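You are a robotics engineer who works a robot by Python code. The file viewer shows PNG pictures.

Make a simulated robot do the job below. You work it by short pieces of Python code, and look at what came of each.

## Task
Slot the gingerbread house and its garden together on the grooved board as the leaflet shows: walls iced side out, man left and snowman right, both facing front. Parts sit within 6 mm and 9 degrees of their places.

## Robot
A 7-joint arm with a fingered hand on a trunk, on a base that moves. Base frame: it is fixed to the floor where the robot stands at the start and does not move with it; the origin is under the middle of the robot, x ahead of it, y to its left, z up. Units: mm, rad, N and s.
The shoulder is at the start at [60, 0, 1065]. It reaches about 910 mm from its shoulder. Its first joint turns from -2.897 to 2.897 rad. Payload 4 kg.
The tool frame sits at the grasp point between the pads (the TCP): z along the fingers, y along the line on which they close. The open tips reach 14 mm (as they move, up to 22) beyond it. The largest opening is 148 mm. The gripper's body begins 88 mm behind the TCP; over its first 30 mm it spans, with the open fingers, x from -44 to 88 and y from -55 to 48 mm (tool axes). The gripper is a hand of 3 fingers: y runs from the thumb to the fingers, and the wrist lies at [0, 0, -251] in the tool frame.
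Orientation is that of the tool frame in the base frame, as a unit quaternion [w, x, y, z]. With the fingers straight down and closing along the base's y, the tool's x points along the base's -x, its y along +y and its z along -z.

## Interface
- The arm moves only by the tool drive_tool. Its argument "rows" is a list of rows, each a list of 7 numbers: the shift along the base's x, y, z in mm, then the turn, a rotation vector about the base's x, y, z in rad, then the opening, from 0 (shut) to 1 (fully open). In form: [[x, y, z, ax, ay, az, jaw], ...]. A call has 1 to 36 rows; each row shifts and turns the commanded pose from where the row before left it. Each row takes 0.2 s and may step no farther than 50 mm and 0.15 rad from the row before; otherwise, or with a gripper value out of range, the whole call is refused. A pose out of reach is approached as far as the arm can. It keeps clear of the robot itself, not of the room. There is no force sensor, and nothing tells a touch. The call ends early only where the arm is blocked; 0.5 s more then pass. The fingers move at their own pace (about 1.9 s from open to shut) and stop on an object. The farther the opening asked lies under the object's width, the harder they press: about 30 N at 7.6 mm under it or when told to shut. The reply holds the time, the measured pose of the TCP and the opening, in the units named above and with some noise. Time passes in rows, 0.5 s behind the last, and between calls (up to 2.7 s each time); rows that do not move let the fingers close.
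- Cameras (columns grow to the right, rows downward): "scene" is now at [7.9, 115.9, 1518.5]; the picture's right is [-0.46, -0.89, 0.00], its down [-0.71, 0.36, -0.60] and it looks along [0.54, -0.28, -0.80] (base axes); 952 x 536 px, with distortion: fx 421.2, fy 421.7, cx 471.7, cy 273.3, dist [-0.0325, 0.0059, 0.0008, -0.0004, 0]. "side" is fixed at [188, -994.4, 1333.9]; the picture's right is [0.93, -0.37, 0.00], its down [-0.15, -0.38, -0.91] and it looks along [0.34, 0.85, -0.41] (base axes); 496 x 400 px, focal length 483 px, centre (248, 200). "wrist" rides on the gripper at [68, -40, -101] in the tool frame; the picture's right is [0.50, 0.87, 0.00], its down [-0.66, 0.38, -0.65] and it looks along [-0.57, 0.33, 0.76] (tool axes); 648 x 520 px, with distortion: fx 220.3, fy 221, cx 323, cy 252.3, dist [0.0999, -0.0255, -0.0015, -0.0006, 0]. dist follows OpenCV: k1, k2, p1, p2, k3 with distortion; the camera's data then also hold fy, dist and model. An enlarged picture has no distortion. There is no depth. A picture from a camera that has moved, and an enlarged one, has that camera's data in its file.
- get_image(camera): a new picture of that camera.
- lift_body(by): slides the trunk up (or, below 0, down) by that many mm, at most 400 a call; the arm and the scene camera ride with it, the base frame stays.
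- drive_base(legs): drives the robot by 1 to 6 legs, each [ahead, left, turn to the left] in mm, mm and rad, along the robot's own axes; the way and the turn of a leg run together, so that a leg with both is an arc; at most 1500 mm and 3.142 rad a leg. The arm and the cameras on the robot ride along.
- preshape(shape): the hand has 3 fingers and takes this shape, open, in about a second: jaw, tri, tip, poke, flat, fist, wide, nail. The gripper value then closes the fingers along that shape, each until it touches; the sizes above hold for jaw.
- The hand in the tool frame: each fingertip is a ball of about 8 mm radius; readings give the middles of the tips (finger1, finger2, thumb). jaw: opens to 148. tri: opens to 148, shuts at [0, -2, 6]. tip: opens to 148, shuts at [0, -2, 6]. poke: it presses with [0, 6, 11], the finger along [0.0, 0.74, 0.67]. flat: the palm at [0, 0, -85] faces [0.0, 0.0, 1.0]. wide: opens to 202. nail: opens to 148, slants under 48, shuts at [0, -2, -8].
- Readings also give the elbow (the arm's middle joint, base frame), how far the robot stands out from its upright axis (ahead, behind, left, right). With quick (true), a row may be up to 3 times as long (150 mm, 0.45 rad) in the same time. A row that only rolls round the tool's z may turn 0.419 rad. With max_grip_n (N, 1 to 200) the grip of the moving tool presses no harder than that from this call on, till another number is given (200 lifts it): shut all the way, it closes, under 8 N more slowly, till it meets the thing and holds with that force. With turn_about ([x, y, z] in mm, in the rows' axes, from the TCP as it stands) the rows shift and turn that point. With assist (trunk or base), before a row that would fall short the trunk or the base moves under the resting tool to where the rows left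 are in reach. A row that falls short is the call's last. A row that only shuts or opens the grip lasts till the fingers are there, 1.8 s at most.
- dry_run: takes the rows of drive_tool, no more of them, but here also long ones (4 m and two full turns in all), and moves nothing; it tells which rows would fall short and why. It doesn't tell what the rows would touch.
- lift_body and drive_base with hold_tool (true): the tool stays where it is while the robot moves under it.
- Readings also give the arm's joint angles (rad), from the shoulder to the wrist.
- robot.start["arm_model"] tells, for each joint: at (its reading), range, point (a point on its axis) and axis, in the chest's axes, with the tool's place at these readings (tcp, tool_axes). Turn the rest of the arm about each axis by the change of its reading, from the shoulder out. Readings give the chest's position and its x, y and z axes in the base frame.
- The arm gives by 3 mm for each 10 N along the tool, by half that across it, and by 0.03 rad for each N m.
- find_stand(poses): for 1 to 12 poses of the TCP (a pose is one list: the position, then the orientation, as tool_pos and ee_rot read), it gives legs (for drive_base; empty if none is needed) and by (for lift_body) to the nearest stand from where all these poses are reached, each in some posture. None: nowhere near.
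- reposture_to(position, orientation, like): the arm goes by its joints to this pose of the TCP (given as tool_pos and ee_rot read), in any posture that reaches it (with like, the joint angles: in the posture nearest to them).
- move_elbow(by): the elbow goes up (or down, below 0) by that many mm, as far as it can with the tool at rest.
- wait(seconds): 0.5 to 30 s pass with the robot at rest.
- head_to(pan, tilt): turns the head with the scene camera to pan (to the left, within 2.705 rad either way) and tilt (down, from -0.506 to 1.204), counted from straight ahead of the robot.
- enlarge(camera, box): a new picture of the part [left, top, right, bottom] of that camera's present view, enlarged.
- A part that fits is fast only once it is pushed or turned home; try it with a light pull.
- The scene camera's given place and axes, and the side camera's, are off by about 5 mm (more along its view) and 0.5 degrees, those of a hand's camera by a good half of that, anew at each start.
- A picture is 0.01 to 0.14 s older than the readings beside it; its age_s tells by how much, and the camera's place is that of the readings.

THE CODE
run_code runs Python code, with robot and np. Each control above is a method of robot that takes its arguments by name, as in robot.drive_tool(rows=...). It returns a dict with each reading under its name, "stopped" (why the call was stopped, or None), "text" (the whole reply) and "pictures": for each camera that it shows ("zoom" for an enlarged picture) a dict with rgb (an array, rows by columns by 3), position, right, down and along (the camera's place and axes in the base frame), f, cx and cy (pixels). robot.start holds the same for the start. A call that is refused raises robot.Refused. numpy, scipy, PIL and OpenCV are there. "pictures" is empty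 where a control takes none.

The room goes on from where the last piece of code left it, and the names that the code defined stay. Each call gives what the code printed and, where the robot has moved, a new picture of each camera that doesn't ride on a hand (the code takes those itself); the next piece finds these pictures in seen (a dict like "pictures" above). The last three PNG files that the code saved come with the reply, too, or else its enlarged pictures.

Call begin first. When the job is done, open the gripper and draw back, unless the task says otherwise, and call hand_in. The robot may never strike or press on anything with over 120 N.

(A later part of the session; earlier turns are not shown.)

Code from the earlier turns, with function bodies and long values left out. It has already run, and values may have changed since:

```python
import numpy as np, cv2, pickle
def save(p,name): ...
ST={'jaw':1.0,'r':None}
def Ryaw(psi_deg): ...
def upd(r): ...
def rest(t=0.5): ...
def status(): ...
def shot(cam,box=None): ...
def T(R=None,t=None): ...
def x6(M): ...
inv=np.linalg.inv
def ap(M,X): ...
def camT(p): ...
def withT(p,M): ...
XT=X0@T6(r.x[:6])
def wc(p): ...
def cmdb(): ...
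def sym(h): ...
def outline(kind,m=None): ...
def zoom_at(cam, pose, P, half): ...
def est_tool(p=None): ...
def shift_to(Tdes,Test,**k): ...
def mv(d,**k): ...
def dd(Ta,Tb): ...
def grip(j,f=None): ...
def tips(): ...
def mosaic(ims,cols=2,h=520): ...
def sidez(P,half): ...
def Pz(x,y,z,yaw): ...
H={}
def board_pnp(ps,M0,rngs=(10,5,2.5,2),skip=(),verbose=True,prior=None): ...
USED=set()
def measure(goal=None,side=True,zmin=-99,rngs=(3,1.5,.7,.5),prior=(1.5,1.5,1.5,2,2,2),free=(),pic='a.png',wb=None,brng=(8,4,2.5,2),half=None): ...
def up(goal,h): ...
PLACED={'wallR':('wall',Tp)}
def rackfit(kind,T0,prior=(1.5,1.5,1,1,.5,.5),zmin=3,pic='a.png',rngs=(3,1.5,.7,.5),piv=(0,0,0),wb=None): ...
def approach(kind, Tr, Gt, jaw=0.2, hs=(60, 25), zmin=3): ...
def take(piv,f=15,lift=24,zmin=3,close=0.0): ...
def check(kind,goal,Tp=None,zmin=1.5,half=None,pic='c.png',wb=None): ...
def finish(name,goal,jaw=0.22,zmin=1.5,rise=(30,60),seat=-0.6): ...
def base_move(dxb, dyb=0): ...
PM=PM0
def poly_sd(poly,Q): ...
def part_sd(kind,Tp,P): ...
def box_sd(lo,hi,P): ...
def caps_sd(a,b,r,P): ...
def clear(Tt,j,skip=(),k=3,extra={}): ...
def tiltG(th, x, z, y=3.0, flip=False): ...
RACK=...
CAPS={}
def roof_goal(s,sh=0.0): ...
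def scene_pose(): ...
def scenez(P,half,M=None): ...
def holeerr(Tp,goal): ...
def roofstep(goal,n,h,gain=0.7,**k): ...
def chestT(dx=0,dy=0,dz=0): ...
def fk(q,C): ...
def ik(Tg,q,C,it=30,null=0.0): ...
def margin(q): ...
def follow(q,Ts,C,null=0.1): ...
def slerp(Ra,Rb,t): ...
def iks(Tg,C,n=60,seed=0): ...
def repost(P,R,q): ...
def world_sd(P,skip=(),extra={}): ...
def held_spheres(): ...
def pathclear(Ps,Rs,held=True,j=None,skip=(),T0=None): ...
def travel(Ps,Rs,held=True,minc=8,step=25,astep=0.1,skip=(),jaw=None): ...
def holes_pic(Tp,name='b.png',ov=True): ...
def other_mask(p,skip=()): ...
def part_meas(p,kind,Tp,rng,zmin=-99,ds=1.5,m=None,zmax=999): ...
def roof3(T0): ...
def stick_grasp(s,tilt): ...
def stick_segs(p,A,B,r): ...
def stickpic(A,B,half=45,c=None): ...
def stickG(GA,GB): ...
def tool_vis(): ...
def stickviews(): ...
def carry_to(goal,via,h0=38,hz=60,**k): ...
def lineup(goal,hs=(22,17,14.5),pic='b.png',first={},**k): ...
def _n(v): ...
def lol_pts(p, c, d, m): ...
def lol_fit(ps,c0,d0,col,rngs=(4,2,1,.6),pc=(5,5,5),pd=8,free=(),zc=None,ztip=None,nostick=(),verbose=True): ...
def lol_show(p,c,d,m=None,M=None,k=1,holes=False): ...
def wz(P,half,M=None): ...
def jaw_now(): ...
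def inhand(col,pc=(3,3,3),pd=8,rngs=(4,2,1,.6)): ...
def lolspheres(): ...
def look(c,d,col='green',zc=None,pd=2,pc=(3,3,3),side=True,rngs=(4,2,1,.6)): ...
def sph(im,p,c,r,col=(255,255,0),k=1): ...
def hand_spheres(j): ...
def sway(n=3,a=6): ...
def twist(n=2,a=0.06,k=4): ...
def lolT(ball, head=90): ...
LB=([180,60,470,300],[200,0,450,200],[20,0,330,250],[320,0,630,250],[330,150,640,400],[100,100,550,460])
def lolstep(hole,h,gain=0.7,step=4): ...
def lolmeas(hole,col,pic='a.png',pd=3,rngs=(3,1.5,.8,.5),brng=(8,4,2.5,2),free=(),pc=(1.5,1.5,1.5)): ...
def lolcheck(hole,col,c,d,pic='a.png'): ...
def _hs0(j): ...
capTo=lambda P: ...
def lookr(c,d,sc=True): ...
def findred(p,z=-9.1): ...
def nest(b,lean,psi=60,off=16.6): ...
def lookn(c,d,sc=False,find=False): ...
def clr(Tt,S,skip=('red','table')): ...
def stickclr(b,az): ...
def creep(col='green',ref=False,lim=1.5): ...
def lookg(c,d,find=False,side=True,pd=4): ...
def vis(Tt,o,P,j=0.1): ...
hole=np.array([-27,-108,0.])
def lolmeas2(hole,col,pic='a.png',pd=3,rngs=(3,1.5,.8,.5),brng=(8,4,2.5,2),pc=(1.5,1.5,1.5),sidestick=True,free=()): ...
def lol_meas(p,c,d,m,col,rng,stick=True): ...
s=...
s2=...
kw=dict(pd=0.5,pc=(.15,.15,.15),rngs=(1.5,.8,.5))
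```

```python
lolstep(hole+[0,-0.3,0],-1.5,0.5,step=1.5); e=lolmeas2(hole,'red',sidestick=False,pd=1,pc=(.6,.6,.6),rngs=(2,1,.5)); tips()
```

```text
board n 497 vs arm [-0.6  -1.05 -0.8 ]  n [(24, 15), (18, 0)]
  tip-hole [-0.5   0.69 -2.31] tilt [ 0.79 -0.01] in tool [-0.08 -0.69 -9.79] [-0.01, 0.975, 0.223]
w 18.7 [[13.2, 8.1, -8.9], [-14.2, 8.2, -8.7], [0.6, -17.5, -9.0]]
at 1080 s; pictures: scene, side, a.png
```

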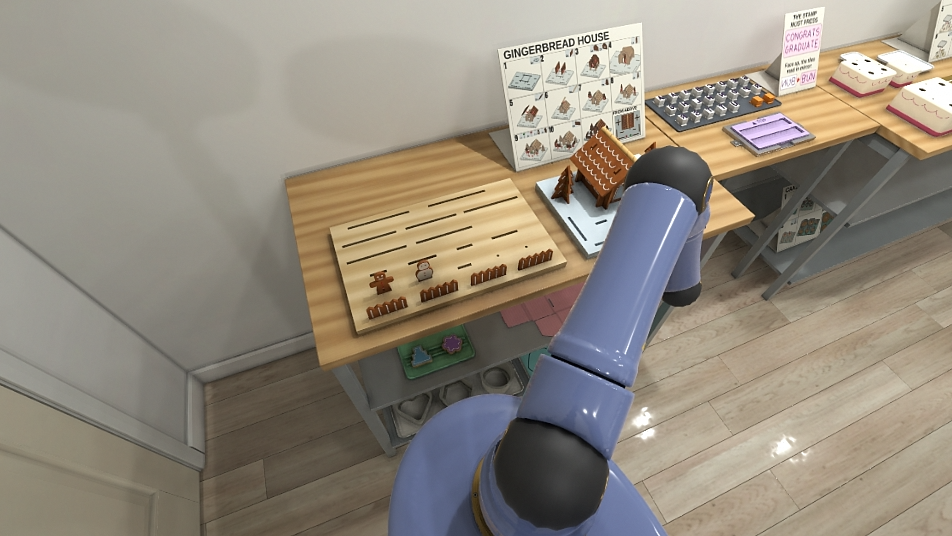

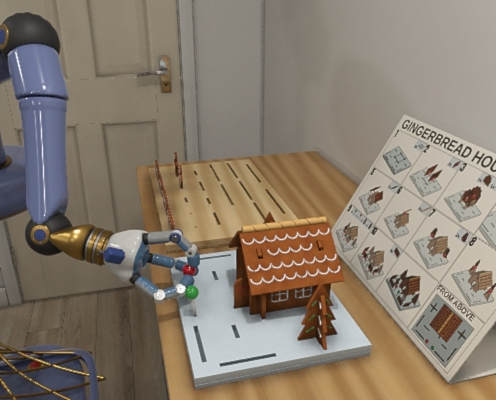

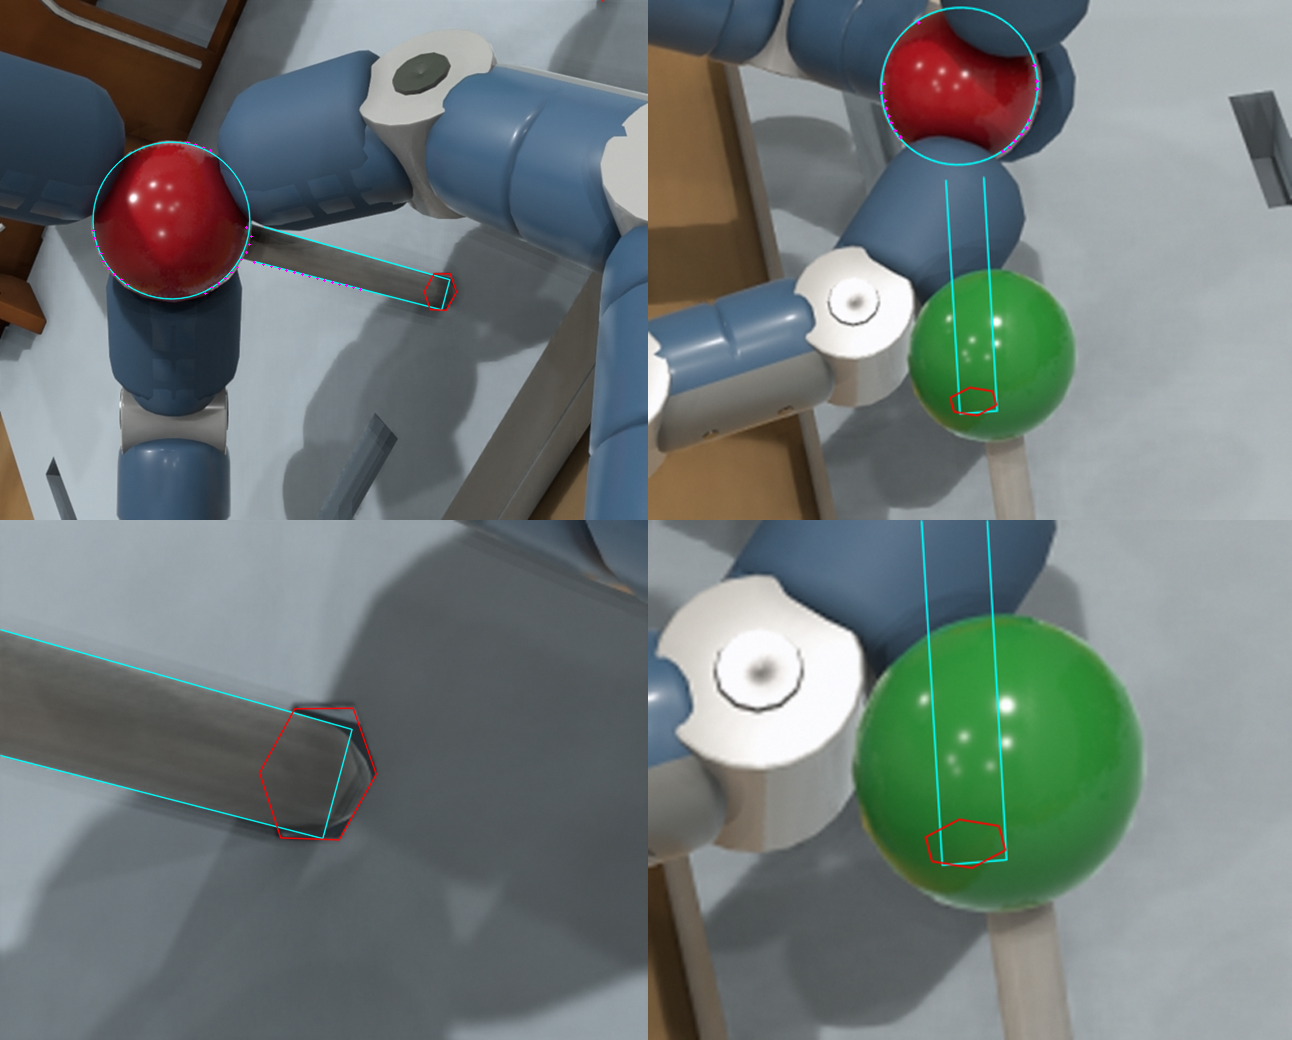

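```python
H['warm']=False
for h in (-5,-8,-10.5):
    L0=H['lol']; lolstep(hole,h,0.35,step=1.5); e=lolmeas2(hole,'red',sidestick=False,pd=0.7,pc=(.6,.6,.6),rngs=(2,1,.5))
    if np.linalg.norm(H['lol'][0]-L0[0])>0.9 or np.degrees(np.linalg.norm(H['lol'][1]-L0[1]))>2 or e[2]-h>1.7: print('CHECK',h); break
tips(); print(clear(H['Tt'],0.26))
```

```text
board n 511 vs arm [-0.06 -1.01 -0.83]  n [(26, 38), (19, 0)]
  tip-hole [ 0.42 -0.67 -4.6 ] tilt [0.45 0.15] in tool [-0.1  -0.66 -9.75] [-0.012, 0.975, 0.223]
  board n 491 vs arm [-0.27 -0.56 -0.73]  n [(22, 30), (16, 0)]
  tip-hole [ 0.19 -0.07 -8.03] tilt [-0.1  -0.04] in tool [ 0.03 -0.8  -9.78] [-0.004, 0.973, 0.229]
  board n 462 vs arm [ 0.7  -1.38 -0.6 ]  n [(28, 29), (21, 0)]
  tip-hole [  0.17   0.03 -10.29] tilt [-0.11 -0.06] in tool [ 0.08 -0.77 -9.91] [-0.004, 0.973, 0.229]
w 19.2 [[14.0, 8.1, -8.6], [-13.6, 8.7, -9.4], [0.6, -17.5, -9.0]]
[(9.3, 'board', 'f2prox'), (9.5, 'greenUp', 'f1tip'), (29.3, 'table', 'f2prox')]
at 1084 s; pictures: scene, side, a.png
```

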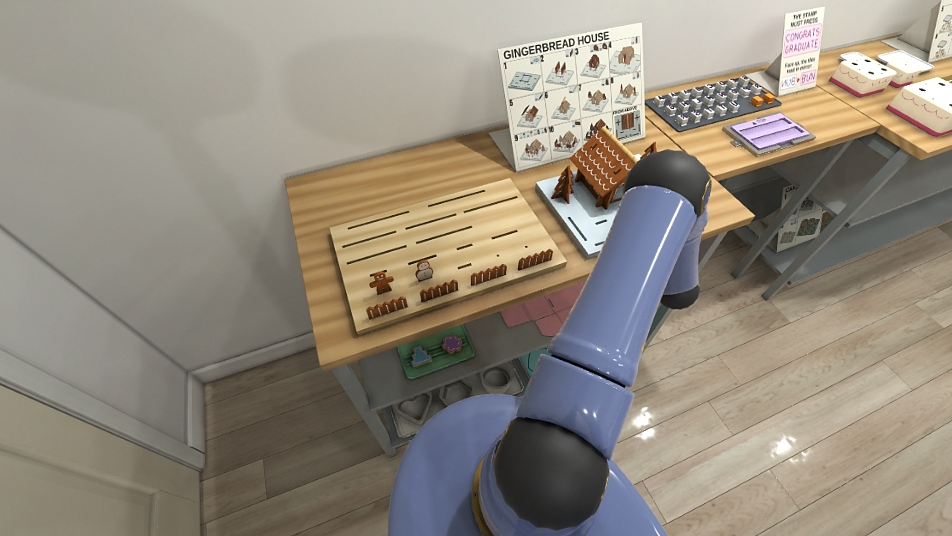

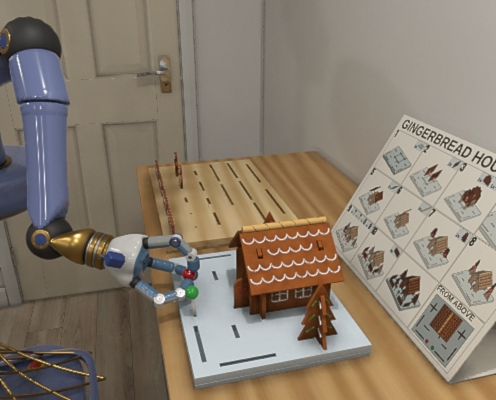

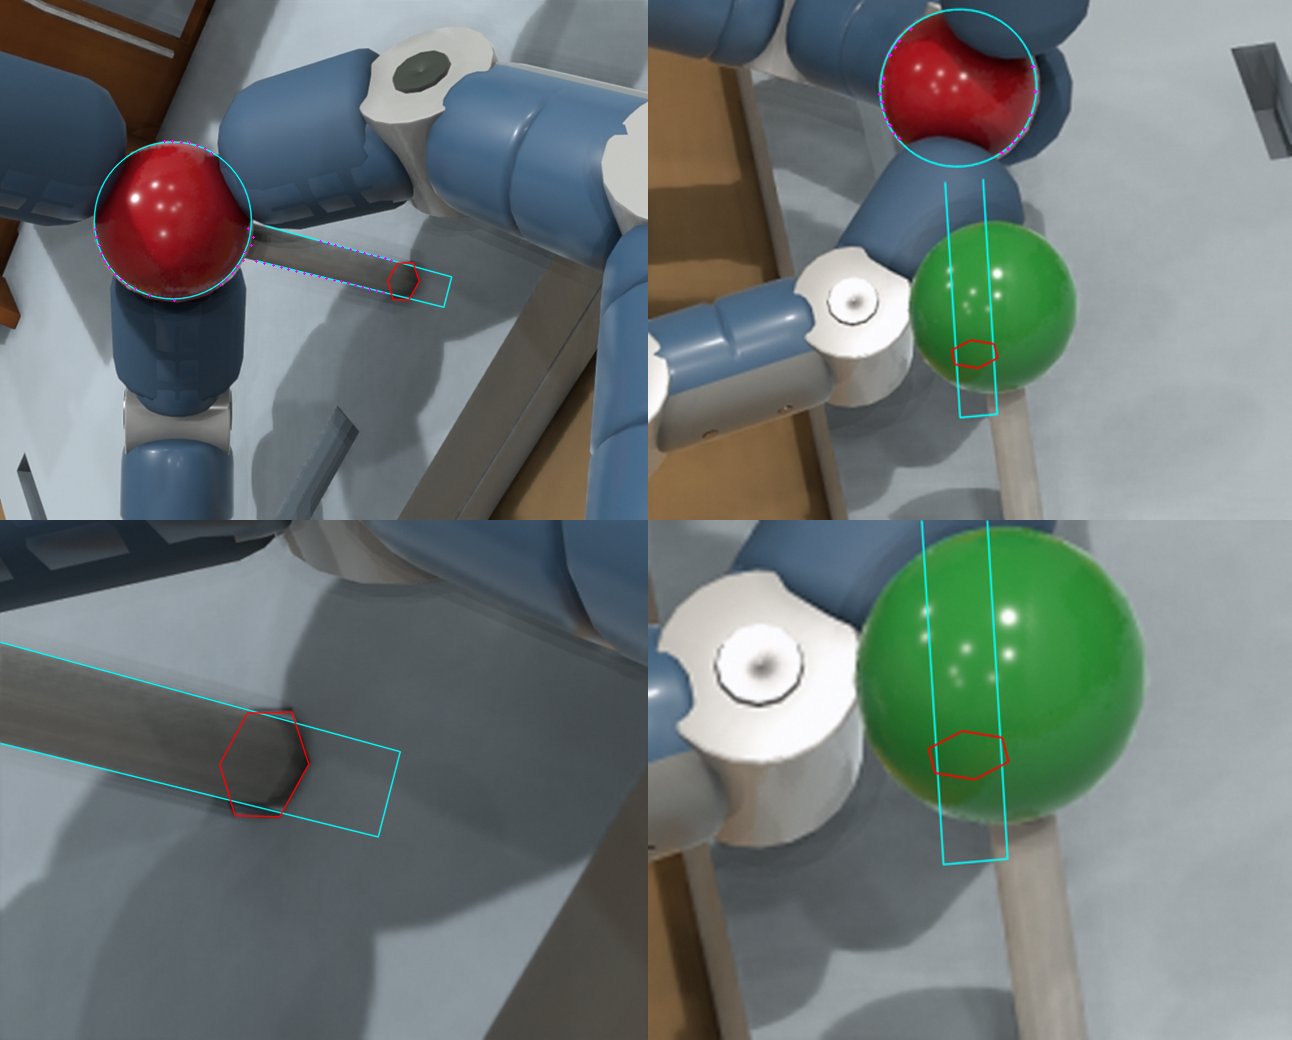

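```python
c,d=H['lc'].copy(),H['ld'].copy()
grip(0.18); rest(); grip(0.28); rest(); tips()
hv=np.array([np.cos(np.radians(68)),np.sin(np.radians(68)),0])
mv(-hv*24+[0,0,3],step=5); mv(-hv*25+[0,0,12],step=8); rest()
ps=[wc(shot('wrist',b)) for b in LB]; M,bm=board_pnp(ps,camT(ps[0]),skip=USED,verbose=False); H['Tm']=M@inv(XT)
pp=[withT(zoom_at('wrist',M,c+d*20,40),M),sidez(c+d*20,40)]
cr,dr,m,ms=lol_fit(pp,c,d,'red',pc=(4,4,3),pd=6,rngs=(5,3,1.5,.8,.5))
print('FINAL red ball-hole',cr-hole,'tip-hole',cr+dr*54-hole,'tilt',np.degrees(np.arccos(-dr[2])))
save(mosaic([lol_show(p,cr,dr,m,M_,holes=True) for p,M_ in zip(pp,ms)],h=520),'a.png')
```

```text
w 40.6 [[25.6, 13.8, -8.6], [-24.7, 14.1, -8.2], [-0.8, -28.8, -9.4]]
  lol n [(37, 14), (60, 3)] med 0.11 c [ -23.41 -106.09   41.99] d [-0.068, -0.045, -0.997] tip [ -27.09 -108.51  -11.83] sd [0.11 0.07 0.1  0.72 0.48] {}
FINAL red ball-hole [ 3.59  1.91 41.99] tip-hole [ -0.09  -0.51 -11.83] tilt 4.669515740197501
at 1090 s; pictures: scene, side, a.png
```

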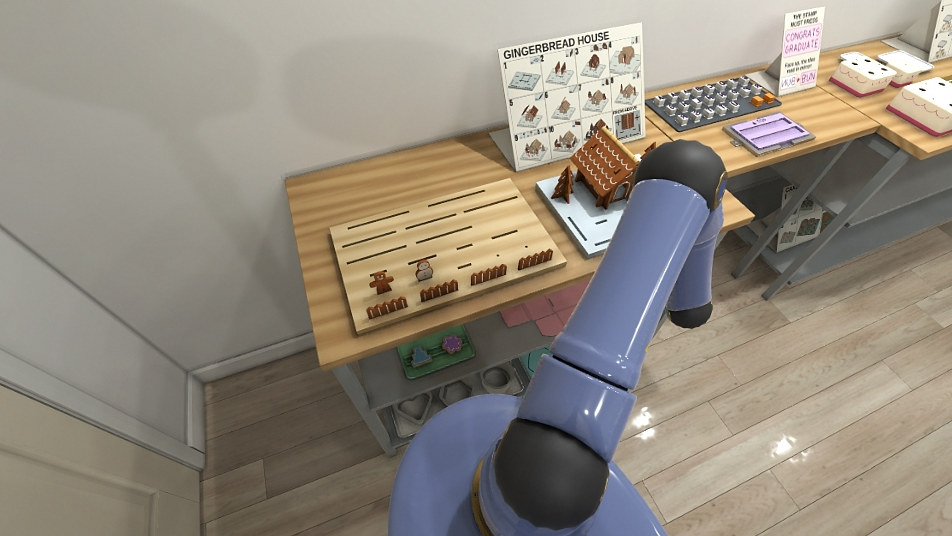

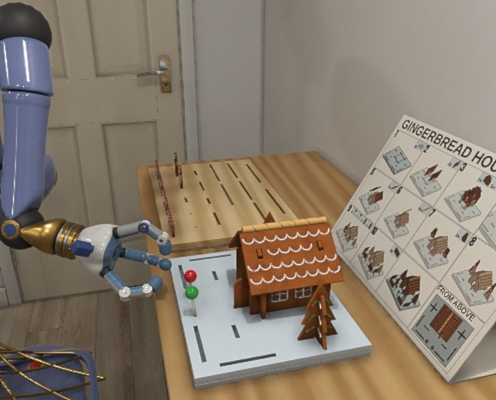

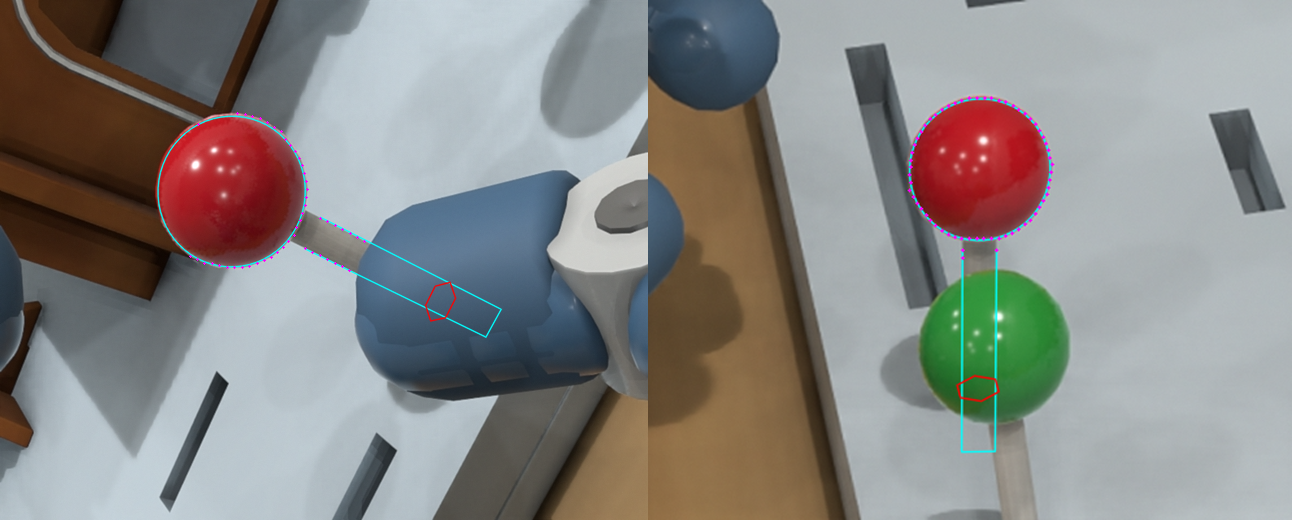

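```python
H.pop('spheres',None); H['zfloor']=None
CAPS['redUp']=[(cr,cr,11),(cr,cr+dr*42,2.6)]
C=cmdb()
T1=T(C[:3,:3],C[:3,3]+[-5,-10,55]); T2=T(C[:3,:3],[-90,-145,125]); T4=T(Ryaw(-108),[-135,-125,120]); T3=T(slerp(T4[:3,:3],C[:3,:3],0.5),[-110,-138,125])
TT=[T1,T2,T3,T4,T(Ryaw(-40),[-260,-115,140]),T(Ryaw(30),[-420,-115,150]),T(Ryaw(90),[-540,-115,150])]
travel([t[:3,3] for t in TT],[t[:3,:3] for t in TT],held=False,step=20,astep=0.08); print(ST['r']['joint angles'])
r=upd(robot.preshape(shape='jaw')); ST['jaw']=1.0; grip(0.2,12)
print(pathclear([np.array([-290,-30,150.])],[Ryaw(90)],held=False))
base_move(250,85); print(x6(chestT()), x6(est_tool())); status()
for kind,rn,g,zs in (('man','man',Pz(-80,-55,0,0),(53,)),('snow','snow',Pz(80,-55,0,0),(45,))):
    for th in (0,15,25,35,42):
        th=th*np.sign(g[0,3])
        for z in zs:
            Gt=tiltG(th,0,z); print(kind,th,z,'goal',clear(g@Gt,0.2,k=2),clear(g@Gt,0.0,k=1),'rack',clear(RACK[rn][1]@Gt,0.2,k=2,skip=(rn,)))
```

```text
path [(37.3, 'redUp', 'f1tip', 0.25), (68.0, 'redUp', 'f1tip', 0.33), (82.3, 'redUp', 'f1tip', 0.14), (85.7, 'roofL', 'thtip', 1.0), (94.1, 'roofL', 'thtip', 0.08), (102.5, 'f4', 'thtip', 0.07), (92.7, 'snow', 'f1tip', 0.67)] every row is in reach
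[-0.023, 0.33, -0.079, 1.957, 0.035, 0.855, 0.033]
[(79.9, 'snow', 'f1tip', 0.18)]
base [-62.7, 208.5, -0.024] -> [-11.9, -50.6, -0.021] tool moved [249.65  86.21  -0.4 ] None
[-255.44 -502.56  274.45   -0.01   -0.     96.18] [-288.76  -30.82  145.33    0.16 -179.95   -0.07]
pos [460.1, -79.1, 1003.9] q [0.0, 0.75, 0.662, 0.001] w 30.2 tips [[19.0, 10.5, 6.0], [-19.9, 10.7, 6.0], [-0.3, -23.0, 6.6]] 
  J [-0.023, 0.33, -0.079, 1.957, 0.035, 0.855, 0.031] elbow [189.9, -55.8, 1441.7] chest [-12.4, -53.5, 1133.0] base [-11.9, -50.6, -0.021] t 1115.2
man -0.0 53 goal [(-12.3, 'roofL', 'f2mid'), (3.2, 'wallL', 'f2tip')] [(-6.7, 'roofL', 'f2prox')] rack [(23.0, 'f1', 'thtip'), (43.0, 'rack', 'f1tip')]
man -15.0 53 goal [(-5.5, 'roofL', 'f2mid'), (7.2, 'wallL', 'f2tip')] [(2.2, 'roofL', 'f2mid')] rack [(23.0, 'f1', 'thtip'), (37.4, 'rack', 'f1tip')]
man -25.0 53 goal [(-3.5, 'roofL', 'f2tip'), (9.9, 'wallL', 'f2tip')] [(4.0, 'roofL', 'f2tip')] rack [(23.0, 'f1', 'thtip'), (33.9, 'rack', 'f1tip')]
man -35.0 53 goal [(-1.7, 'roofL', 'f2tip'), (12.1, 'wallL', 'f2tip')] [(5.1, 'roofL', 'f2tip')] rack [(22.9, 'f1', 'thtip'), (30.7, 'rack', 'f1tip')]
man -42.0 53 goal [(-0.9, 'roofL', 'f2tip'), (13.3, 'wallL', 'f2tip')] [(5.8, 'roofL', 'f2tip')] rack [(22.7, 'f1', 'thtip'), (28.6, 'rack', 'f1tip')]
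snow 0.0 45 goal [(-10.5, 'roofR', 'f1prox'), (0.2, 'wallR', 'f1mid')] [(-9.7, 'roofR', 'f1prox')] rack [(18.7, 'f2', 'thtip'), (35.0, 'rack', 'f1tip')]
snow 15.0 45 goal [(-8.5, 'roofR', 'f1mid'), (4.5, 'wallR', 'f1tip')] [(-1.5, 'roofR', 'f1mid')] rack [(18.6, 'f2', 'thtip'), (29.4, 'rack', 'f2tip')]
snow 25.0 45 goal [(-5.0, 'roofR', 'f1tip'), (8.1, 'wallR', 'f1tip')] [(1.8, 'roofR', 'f1mid')] rack [(18.6, 'f2', 'thtip'), (25.9, 'rack', 'f2tip')]
snow 35.0 45 goal [(-3.7, 'roofR', 'f1tip'), (11.4, 'wallR', 'f1tip')] [(3.2, 'roofR', 'f1tip')] rack [(18.5, 'f2', 'thtip'), (22.7, 'rack', 'f2tip')]
snow 42.0 45 goal [(-2.7, 'roofR', 'f1tip'), (13.0, 'wallR', 'f1tip')] [(3.8, 'roofR', 'f1tip')] rack [(18.4, 'f2', 'thtip'), (20.6, 'rack', 'f2tip')]
at 1115 s; pictures: scene, side, 3498_zoom.png
```

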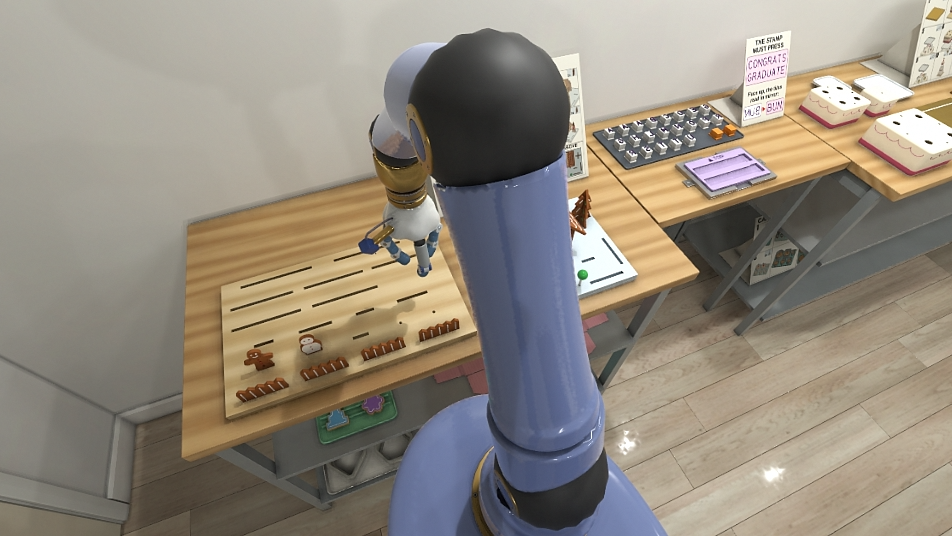

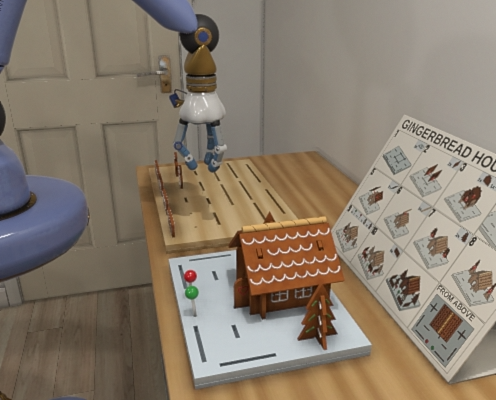

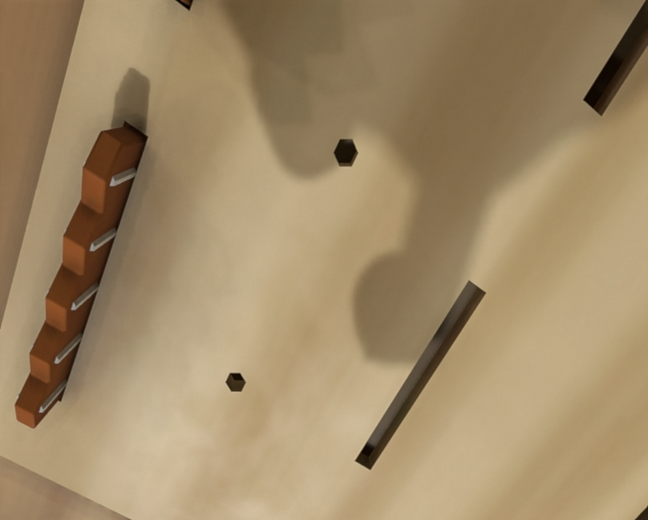

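```python
for n in('roofL','roofR'):
    k,Tp=PLACED[n]; m=PM[k]; print(n,np.round(ap(Tp,np.array([[s*m['w'],t*2.8,-m['d']] for s in(-1,1) for t in(-1,1)])),1).tolist())
def minclr(Tt,j,skip=()):
    return clear(Tt,j,k=1,skip=skip)[0]
from matplotlib.path import Path as MPath
```

```text
roofL [[-78.0, 120.2, 59.5], [-74.2, 120.2, 55.3], [-78.0, -29.2, 59.5], [-74.2, -29.2, 55.3]]
roofR [[77.9, -29.2, 59.5], [74.1, -29.2, 55.4], [77.9, 120.2, 59.5], [74.1, 120.2, 55.4]]
Traceback (most recent call last):
  File "code174", line 5, in <module>
    from matplotlib.path import Path as MPath
ModuleNotFoundError: No module named 'matplotlib'
at 1115 s; pictures: none, as the robot has not moved
```

```python
def minclr(Tt,j,skip=()): return clear(Tt,j,k=1,skip=skip)[0]
for kind,g,pts in (('man',Pz(-80,-55,0,0),[(0,53),(-3,53),(0,33),(-6,33),(-12,33)]),('snow',Pz(80,-55,0,0),[(0,45),(3,45),(0,34),(0,22),(6,22)])):
    res=[]; sg=np.sign(g[0,3]); far=[n for n in RACK if n!='f4']+['gB','treeR' if sg<0 else 'treeL','treeRB' if sg<0 else 'treeLB']
    for th in (20,30,40,50,60):
        for fl in(False,True):
            for x,z in pts:
                Gt=tiltG(th*sg,x,z,flip=fl)
                a=min(minclr(up(g,h)@Gt,0.02,far) for h in(0,7,14)); b=minclr(g@Gt,0.15,far); r=minclr(RACK[kind][1]@Gt,0.17,(kind,))
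                res.append((min(a[0],b[0]+1,r[0]),th,fl,(x,z),a,b,r))
    res.sort(reverse=True); [print(kind,r) for r in res[:12]]
    [print('   unflipped',r) for r in [r for r in res if not r[2]][:5]]
```

```text
man (12.1, 30, True, (-12, 33), (12.1, 'roofL', 'thtip'), (13.9, 'board', 'f2tip'), (13.2, 'rack', 'f2tip'))
man (10.4, 40, True, (-12, 33), (13.5, 'roofL', 'thtip'), (11.3, 'board', 'f2tip'), (10.4, 'rack', 'f2tip'))
man (10.4, 20, True, (-12, 33), (10.4, 'roofL', 'thtip'), (11.7, 'roofL', 'thtip'), (16.3, 'rack', 'f2tip'))
man (8.6, 40, True, (-6, 33), (8.6, 'roofL', 'thtip'), (11.3, 'board', 'f2tip'), (10.4, 'rack', 'f2tip'))
man (8.0, 50, True, (-6, 33), (10.0, 'roofL', 'thtip'), (9.0, 'board', 'f2tip'), (8.0, 'rack', 'f2tip'))
man (8.0, 50, True, (-12, 33), (14.5, 'roofL', 'thtip'), (9.0, 'board', 'f2tip'), (8.0, 'rack', 'f2tip'))
man (7.0, 30, True, (-6, 33), (7.0, 'roofL', 'thtip'), (9.7, 'roofL', 'thtip'), (13.2, 'rack', 'f2tip'))
man (5.6, 50, True, (0, 33), (5.6, 'roofL', 'thtip'), (9.0, 'board', 'f2tip'), (8.0, 'rack', 'f2tip'))
man (5.2, 60, True, (0, 33), (6.9, 'roofL', 'thtip'), (6.0, 'board', 'f2prox'), (5.2, 'rack', 'f2prox'))
man (5.2, 60, True, (-6, 33), (11.0, 'board', 'f2prox'), (6.0, 'board', 'f2prox'), (5.2, 'rack', 'f2prox'))
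man (5.2, 60, True, (-12, 33), (11.0, 'board', 'f2prox'), (6.0, 'board', 'f2prox'), (5.2, 'rack', 'f2prox'))
man (5.1, 20, True, (-6, 33), (5.1, 'roofL', 'thtip'), (6.4, 'roofL', 'thtip'), (16.3, 'rack', 'f2tip'))
   unflipped (3.9, 60, False, (-3, 53), (6.8, 'roofL', 'f2tip'), (2.9, 'roofL', 'f2tip'), (23.2, 'f1', 'thtip'))
   unflipped (3.4, 60, False, (0, 53), (6.2, 'roofL', 'f2tip'), (2.4, 'roofL', 'f2tip'), (23.3, 'f1', 'thtip'))
   unflipped (3.1, 50, False, (-3, 53), (6.3, 'roofL', 'f2tip'), (2.1, 'roofL', 'f2tip'), (24.1, 'f1', 'thtip'))
   unflipped (2.6, 50, False, (-12, 33), (8.1, 'roofL', 'f2tip'), (1.6, 'roofL', 'f2tip'), (8.0, 'rack', 'f1tip'))
   unflipped (2.5, 50, False, (0, 53), (5.6, 'roofL', 'f2tip'), (1.5, 'roofL', 'f2tip'), (24.0, 'f1', 'thtip'))
snow (6.6, 60, True, (3, 45), (7.1, 'roofR', 'thtip'), (5.6, 'roofR', 'thtip'), (11.2, 'f2', 'f1prox'))
snow (6.2, 60, True, (0, 34), (6.6, 'roofR', 'thtip'), (7.0, 'board', 'f1prox'), (6.2, 'rack', 'f1prox'))
snow (5.8, 50, True, (3, 45), (6.8, 'roofR', 'thtip'), (4.8, 'roofR', 'thtip'), (14.4, 'f2', 'f1mid'))
snow (5.4, 50, True, (0, 34), (5.4, 'roofR', 'thtip'), (10.0, 'board', 'f1tip'), (9.0, 'rack', 'f1tip'))
snow (5.3, 20, True, (6, 22), (6.3, 'roofR', 'thmid'), (5.8, 'board', 'f1tip'), (5.3, 'rack', 'f1tip'))
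snow (4.6, 60, True, (0, 45), (5.5, 'roofR', 'thtip'), (3.6, 'roofR', 'thtip'), (10.0, 'f2', 'f1prox'))
snow (4.4, 40, True, (3, 45), (5.8, 'roofR', 'thtip'), (3.4, 'roofR', 'thtip'), (17.2, 'f2', 'f1mid'))
snow (3.8, 40, True, (0, 34), (3.8, 'roofR', 'thtip'), (7.5, 'roofR', 'thtip'), (11.4, 'rack', 'f1tip'))
snow (3.7, 50, True, (0, 45), (4.7, 'roofR', 'thtip'), (2.7, 'roofR', 'thtip'), (13.5, 'f2', 'f1mid'))
snow (2.5, 30, True, (3, 45), (4.7, 'roofR', 'thtip'), (1.5, 'roofR', 'thtip'), (21.4, 'f2', 'f1mid'))
snow (2.3, 60, False, (3, 45), (5.3, 'roofR', 'f1tip'), (1.3, 'roofR', 'f1tip'), (17.2, 'rack', 'f2prox'))
snow (2.3, 30, True, (0, 34), (2.3, 'roofR', 'thtip'), (4.3, 'roofR', 'thtip'), (14.2, 'rack', 'f1tip'))
   unflipped (2.3, 60, False, (3, 45), (5.3, 'roofR', 'f1tip'), (1.3, 'roofR', 'f1tip'), (17.2, 'rack', 'f2prox'))
   unflipped (1.9, 60, False, (0, 45), (4.6, 'roofR', 'f1tip'), (0.9, 'roofR', 'f1tip'), (17.0, 'f2', 'thtip'))
   unflipped (1.4, 50, False, (3, 45), (4.5, 'roofR', 'f1tip'), (0.4, 'roofR', 'f1tip'), (18.7, 'f2', 'thtip'))
   unflipped (1.1, 50, False, (0, 45), (3.9, 'roofR', 'f1tip'), (0.1, 'roofR', 'f1tip'), (18.9, 'f2', 'thtip'))
   unflipped (0.4, 40, False, (3, 45), (3.8, 'roofR', 'f1tip'), (-0.6, 'roofR', 'f1tip'), (20.0, 'f2', 'thtip'))
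at 1115 s; pictures: none, as the robot has not moved
```

```python
def inside(kind,x,z): return cv2.pointPolygonTest(outline(kind)[0].astype(np.float32),(float(x),float(z)),True)
for kind,g,pts,ths in (('man',Pz(-80,-55,0,0),[(-6,34),(-8,34),(-9,35),(-6,36)],(15,20,25,30,35)),('snow',Pz(80,-55,0,0),[(3,25),(3,27),(5,25),(5,27),(2,29),(4,23)],(20,25,30,35,40))):
    res=[]; sg=np.sign(g[0,3]); far=[n for n in RACK if n!='f4']+['gB','treeR' if sg<0 else 'treeL','treeRB' if sg<0 else 'treeLB']
    for th in ths:
        for x,z in pts:
            Gt=tiltG(th*sg,x,z,flip=True); u=Gt[:3,0]
            ins=[round(inside(kind,x+s*14*u[0],z+s*14*u[2]),1) for s in(-1,1)]
            a=min(minclr(up(g,h)@Gt,0.02,far) for h in(0,7,14)); b=minclr(g@Gt,0.17,far); r=minclr(RACK[kind][1]@Gt,0.18,(kind,))
            if min(ins)>0.5: res.append((min(a[0],b[0]+1,r[0]+2),th,(x,z),ins,a,b,r))
    res.sort(reverse=True); [print(kind,r) for r in res[:6]]
```

```text
man (9.3, 30, (-9, 35), [0.8, 3.2], (9.3, 'roofL', 'thtip'), (11.4, 'roofL', 'thtip'), (14.9, 'rack', 'f2tip'))
man (8.6, 25, (-9, 35), [1.4, 2.4], (8.6, 'roofL', 'thtip'), (9.8, 'roofL', 'thtip'), (16.5, 'rack', 'f2tip'))
man (7.9, 25, (-8, 34), [1.0, 1.3], (7.9, 'roofL', 'thtip'), (9.3, 'roofL', 'thtip'), (15.5, 'rack', 'f2tip'))
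man (7.8, 20, (-9, 35), [1.9, 1.9], (7.8, 'roofL', 'thtip'), (8.2, 'roofL', 'thtip'), (18.1, 'rack', 'f2tip'))
man (7.5, 35, (-6, 36), [1.5, 1.4], (7.5, 'roofL', 'thtip'), (9.6, 'roofL', 'thtip'), (14.4, 'rack', 'f2tip'))
man (6.9, 20, (-8, 34), [1.9, 1.6], (6.9, 'roofL', 'thtip'), (7.7, 'roofL', 'thtip'), (17.1, 'rack', 'f2tip'))
snow (7.0, 30, (5, 27), [2.4, 1.6], (7.0, 'roofR', 'thtip'), (7.2, 'board', 'f1tip'), (6.9, 'rack', 'f1tip'))
snow (6.8, 35, (5, 27), [2.5, 2.4], (8.4, 'roofR', 'thtip'), (5.8, 'board', 'f1tip'), (5.4, 'rack', 'f1tip'))
snow (6.6, 35, (3, 27), [0.8, 4.4], (6.6, 'roofR', 'thtip'), (5.8, 'board', 'f1tip'), (5.4, 'rack', 'f1tip'))
snow (6.4, 40, (2, 29), [1.5, 6.0], (6.4, 'roofR', 'thtip'), (6.4, 'board', 'f1tip'), (6.0, 'rack', 'f1tip'))
snow (6.2, 30, (5, 25), [4.0, 1.7], (7.5, 'roofR', 'thtip'), (5.2, 'board', 'f1tip'), (4.9, 'rack', 'f1tip'))
snow (6.1, 25, (5, 25), [4.6, 1.2], (6.1, 'roofR', 'thtip'), (6.7, 'board', 'f1tip'), (6.5, 'rack', 'f1tip'))
at 1115 s; pictures: none, as the robot has not moved
```

```python
GM=tiltG(-25,-9,35,flip=True); GS=tiltG(30,5,27,flip=True)
q0=np.array(ST['r']['joint angles'],float); C0=chestT()
def spinpath(p0,p1):
    return [T(Ryaw(a),np.array(p0)+(np.array(p1)-np.array(p0))*i/4) for i,a in enumerate((270,180,90,0,-90))]
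for nm,Gt,g,sp in(('man',GM,Pz(-80,-55,0,0),([-560,-40,130],[-170,-90,130])),('snow',GS,Pz(80,-55,0,0),([-500,-40,130],[-170,-110,140]))):
    a=RACK[nm][1]@Gt
    TT=[T(Ryaw(180),[-450,-40,150]),up(a,80),a,up(a,60)]+spinpath(*sp)+[T((g@Gt)[:3,:3],(g@Gt)[:3,3]+[0,-50,100]),g@Gt]
    mm,qs=follow(q0,TT,C0); print(nm,round(float(mm),2),len(qs),len(TT)); print(np.round(np.array(qs)[[2,-1]],2) if len(qs)>2 else qs)
ST['mask']=None; ST['scene']=False
a=RACK['man'][1]@GM
travel([np.array([-450,-40,150.]),a[:3,3]+[0,0,90]],[Ryaw(180),a[:3,:3]],held=False,jaw=0.19)
status()
approach('man',RACK['man'][1],GM,jaw=0.19,hs=(65,40),zmin=3)
```

```text
man 0.07 11 11
[[-0.55  1.1   0.46  1.09 -0.66  1.45 -1.96]
 [-0.41  0.76 -0.83  2.11  0.25  0.41  2.78]]
snow 0.27 11 11
[[ 0.49  0.86  0.87  2.06 -0.35  0.32 -2.59]
 [ 0.8   1.15 -0.42  1.02  0.67  1.53  1.97]]
  path [(91.7, 'snow', 'f1tip', 1.0), (45.4, 'man', 'f2tip', 0.89)] every row is in reach
pos [470.0, 254.6, 983.2] q [-0.163, -0.644, 0.733, -0.146] w 28.6 tips [[18.7, 11.3, 6.5], [-19.4, 11.3, 5.8], [-0.3, -22.3, 5.7]] 
  J [-0.536, 0.972, 0.501, 1.065, -0.63, 1.6, -1.993] elbow [299.1, 108.0, 1296.8] chest [-12.4, -53.4, 1133.0] base [-11.9, -50.7, -0.021] t 1123.1
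  rackfit n [58, 58, 32] part [ 0.14  1.14  0.26  0.07 -0.29  0.17]
  above [-2.09 -0.99 41.49 -0.13  0.05  0.04]
  rackfit n [52, 56, 23] part [ 0.72  0.88  1.19  0.23 -0.15 -0.02]
  at [ 1.14  0.08 -2.26 -0.12  0.03  0.03]
SHORT [2.57 0.82 7.97] [0.09 0.29 0.18] clock: 1128.5
tool_pos: [471.7, 253.8, 898.4]
ee_rot: [-0.162, -0.645, 0.732, -0.146]
grip_width: 28.6
shape: jaw
fingertips: [[18.7, 11.3, 6.5], [-19.4, 11.3, 5.8], [-0.3, -22.3, 5.7]]
joint angles: [-0.546, 1.093, 0.468, 1.098, -0.665, 1.456, -1.948]
elbow: [306.4, 117.2, 1257.6]
joints allow a turn about the tool's z of: [5.76, -1.222]
trunk travel left (down, up): [-568.0, 22.0]
robot x, y, heading: [-11.9, -50.7, -0.021]
stands out: [545.0, 318.0, 484.0, 304.0]
chest position: [-12.4, -53.3, 1133.0]
chest axes: [[0.9998, -0.0179, 0.0], [0.0179, 0.9998, -0.0003], [0.0, 0.0003, 1.0]]
head pan, tilt: [-0.476, 0.92]
Traceback (most recent call last):
  File "code177", line 13, in <module>
    approach('man',RACK['man'][1],GM,jaw=0.19,hs=(65,40),zmin=3)
    ~~~~~~~~^^^^^^^^^^^^^^^^^^^^^^^^^^^^^^^^^^^^^^^^^^^^^^^^^^^^
RuntimeError: move fell short
at 1128 s; pictures: scene, side, a.png
```

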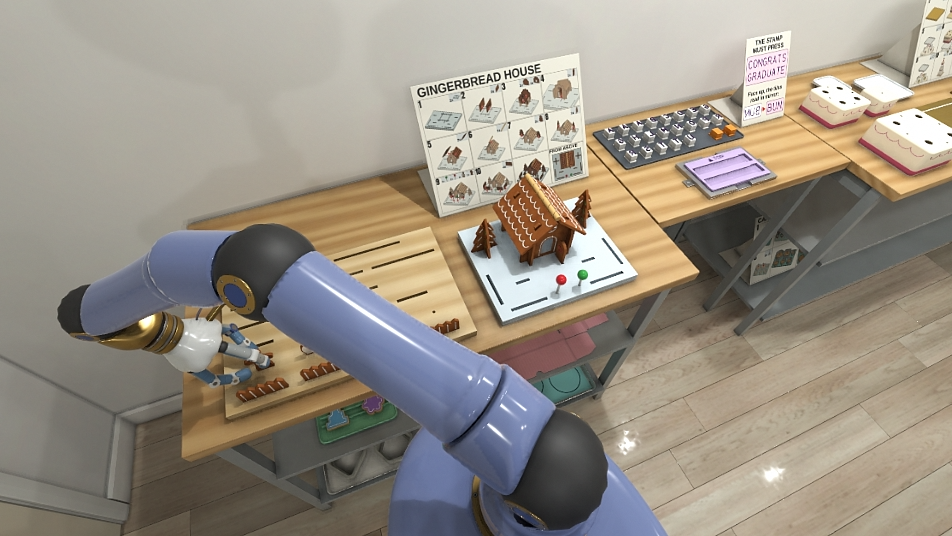

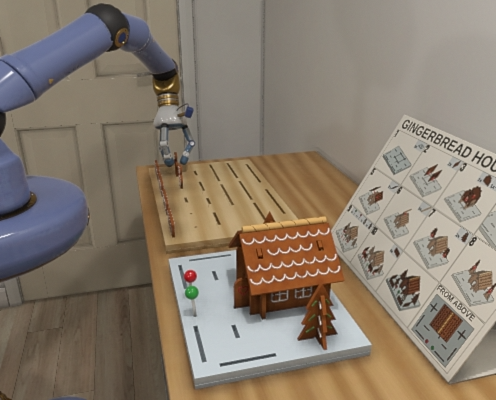

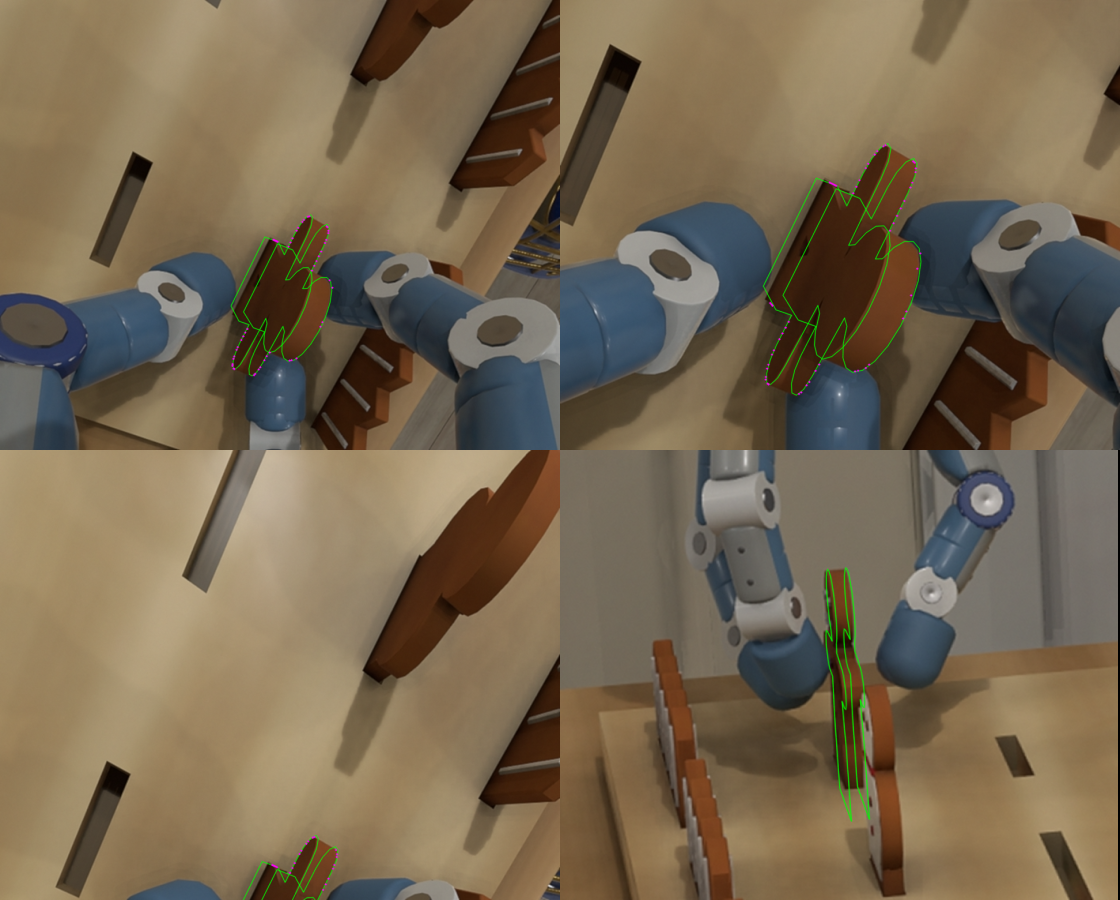

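```python
rest(); Tr=RACK['man'][1]
for i in range(3):
    Tp,Tt=rackfit('man',Tr,zmin=3,pic=None); des=T(Tr[:3,:3],Tp[:3,3])@GM; e=dd(Tt,des); print('  at',e)
    if abs(e[:3]).max()<1.0: break
    shift_to(T(des[:3,:3],des[:3,3]+0.3*e[:3]),Tt); rest()
take((-9,0,35),f=12,zmin=3)
print(x6(H['G']),x6(inv(GM)), dd(H['G'],inv(GM)))
```

```text
rackfit n [56, 60, 26] part [ 0.63  0.85  0.38  0.12  0.06 -0.08]
  at [-0.19 -0.3  -0.14  0.35 -0.26  0.03]
w 6.6 [[5.4, 5.4, 3.8], [-6.0, 4.9, 5.1], [0.3, -11.4, 6.0]]
  rackfit n [46, 46, 25] part [ 0.13 -0.43  0.13 -0.48 -1.52 -0.33]
w 7.0 [[5.4, 5.4, 3.8], [-6.0, 5.5, 4.6], [0.0, -11.7, 6.1]]
  rackfit n [68, 67, 42] part [-0.82 -0.87  0.97 -1.96  1.08 -0.73]
[ -6.75  -1.74  40.16 172.99   0.82  38.15] [ -6.63  -3.    41.52 175.73  -0.    38.96] [-0.12  1.26 -1.37 -2.9   0.13 -0.1 ]
at 1134 s; pictures: scene, side, a.png
```

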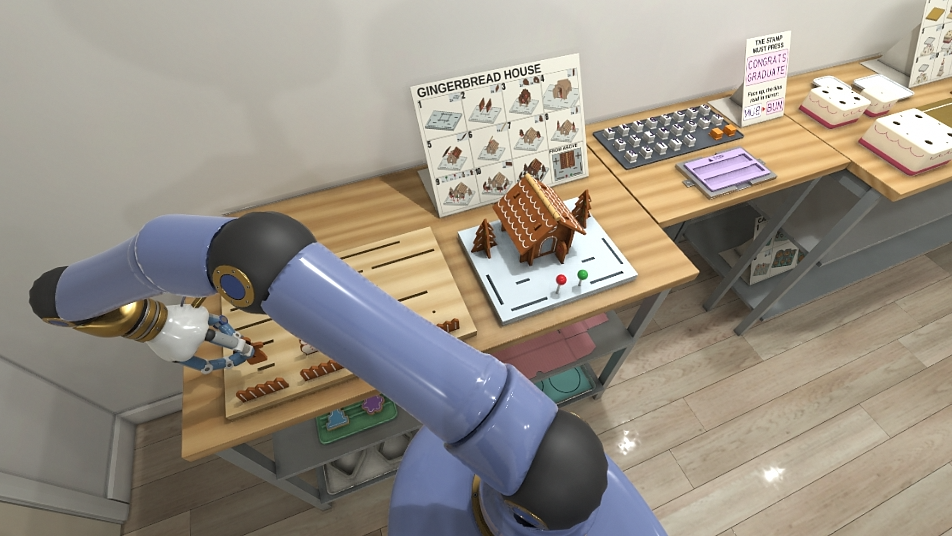

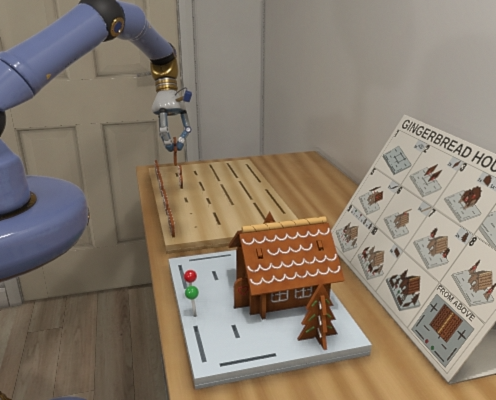

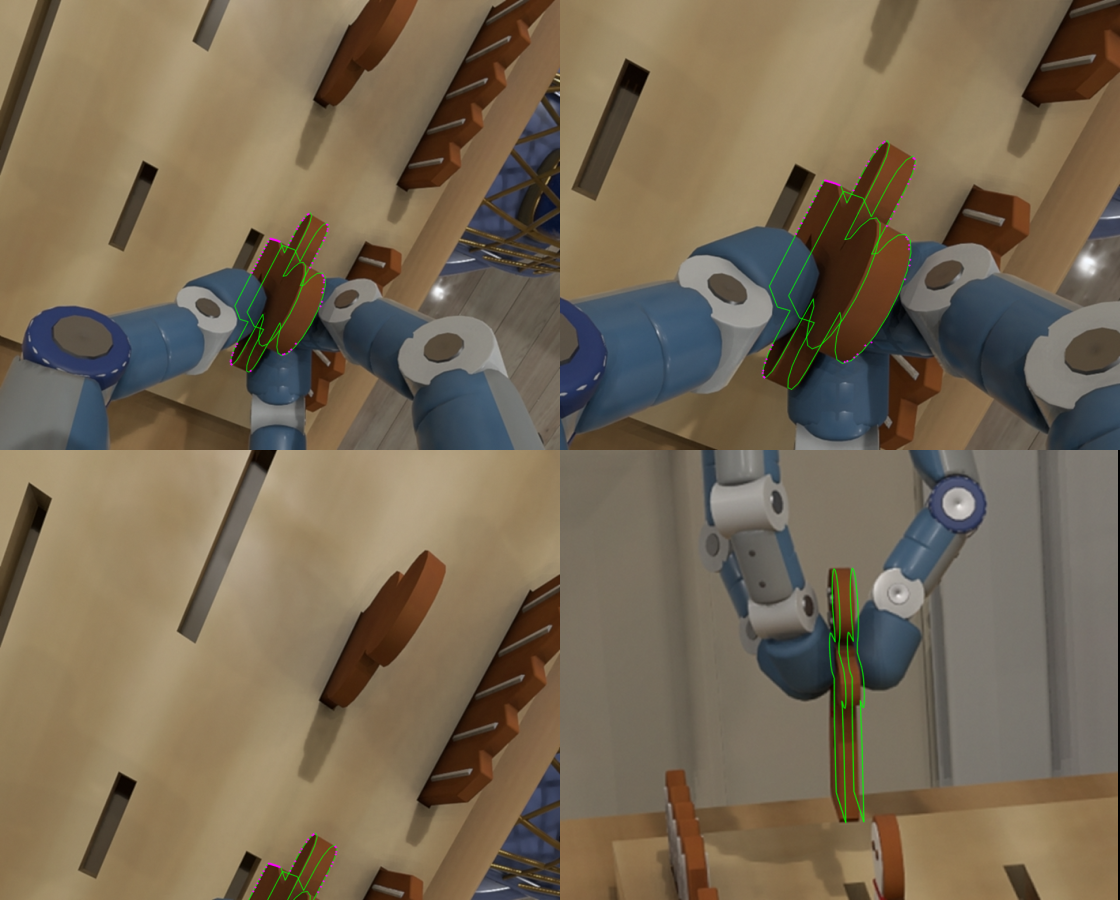

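```python
del RACK['man']; goal=Pz(-80,-55,0,0)
C=cmdb(); travel([C[:3,3]+[0,0,45],np.array([-420,0,130.])],[C[:3,:3],Ryaw(250)],step=15,astep=0.07)
print(pathclear([np.array([-550,-30,130.])],[Ryaw(250)]))
base_move(-130,-30)
pl=up(goal,26)@inv(H['G'])
TT=[T(Ryaw(170),[-480,-20,120]),T(Ryaw(90),[-420,-20,110]),T(Ryaw(0),[-340,-30,110]),T(Ryaw(-80),[-250,-60,110]),T(pl[:3,:3],pl[:3,3]+[-50,-20,25]),T(pl[:3,:3],pl[:3,3]+[-6,-8,0])]
mm,qs=follow(np.array(ST['r']['joint angles'],float),TT+[goal@inv(H['G'])],chestT()); print(mm,np.round(qs[-1],2))
travel([t[:3,3] for t in TT],[t[:3,:3] for t in TT],step=15,astep=0.08); status()
ST['mask']=()
measure(goal,pic='a.png',brng=(12,6,3,2))
```

```text
path [(43.5, 'rack', 'HELD', 0.33), (22.5, 'snow', 'HELD', 0.41)] every row is in reach
[(32.8, 'snow', 'HELD', 0.82)]
base [-11.9, -50.7, -0.021] -> [-23.8, 75.9, -0.016] tool moved [-129.11  -30.34   -0.5 ] None
0.5342777671953032 [-0.08  0.89 -0.86  1.89  0.63  0.42  2.2 ]
  path [(28.5, 'snow', 'HELD', 0.38), (46.3, 'snow', 'HELD', 0.06), (53.8, 'rack', 'HELD', 0.06), (49.0, 'f4', 'HELD', 1.0), (39.0, 'board', 'HELD', 1.0), (14.0, 'board', 'HELD', 1.0)] every row is in reach
pos [399.5, -268.6, 924.1] q [-0.145, -0.65, 0.729, -0.16] w 6.4 tips [[5.4, 5.4, 3.8], [-6.0, 5.5, 4.6], [0.0, -11.7, 6.1]] 
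  J [-0.108, 0.805, -0.885, 1.92, 0.531, 0.449, 2.257] elbow [290.6, 74.5, 1351.0] chest [-25.1, 79.5, 1133.6] base [-23.8, 75.9, -0.016] t 1162.5
  board n 516 vs arm [-0.19 -0.29  0.86]  n [68, 68, 40, 28, 40, 67, 88] in-hand change [ 0.15 -0.84 -0.11 -1.58 -0.6  -0.67]
  part-goal [-3.76 -9.35 26.68 -1.74 -0.38 -0.57]
at 1162 s; pictures: scene, side, a.png
```

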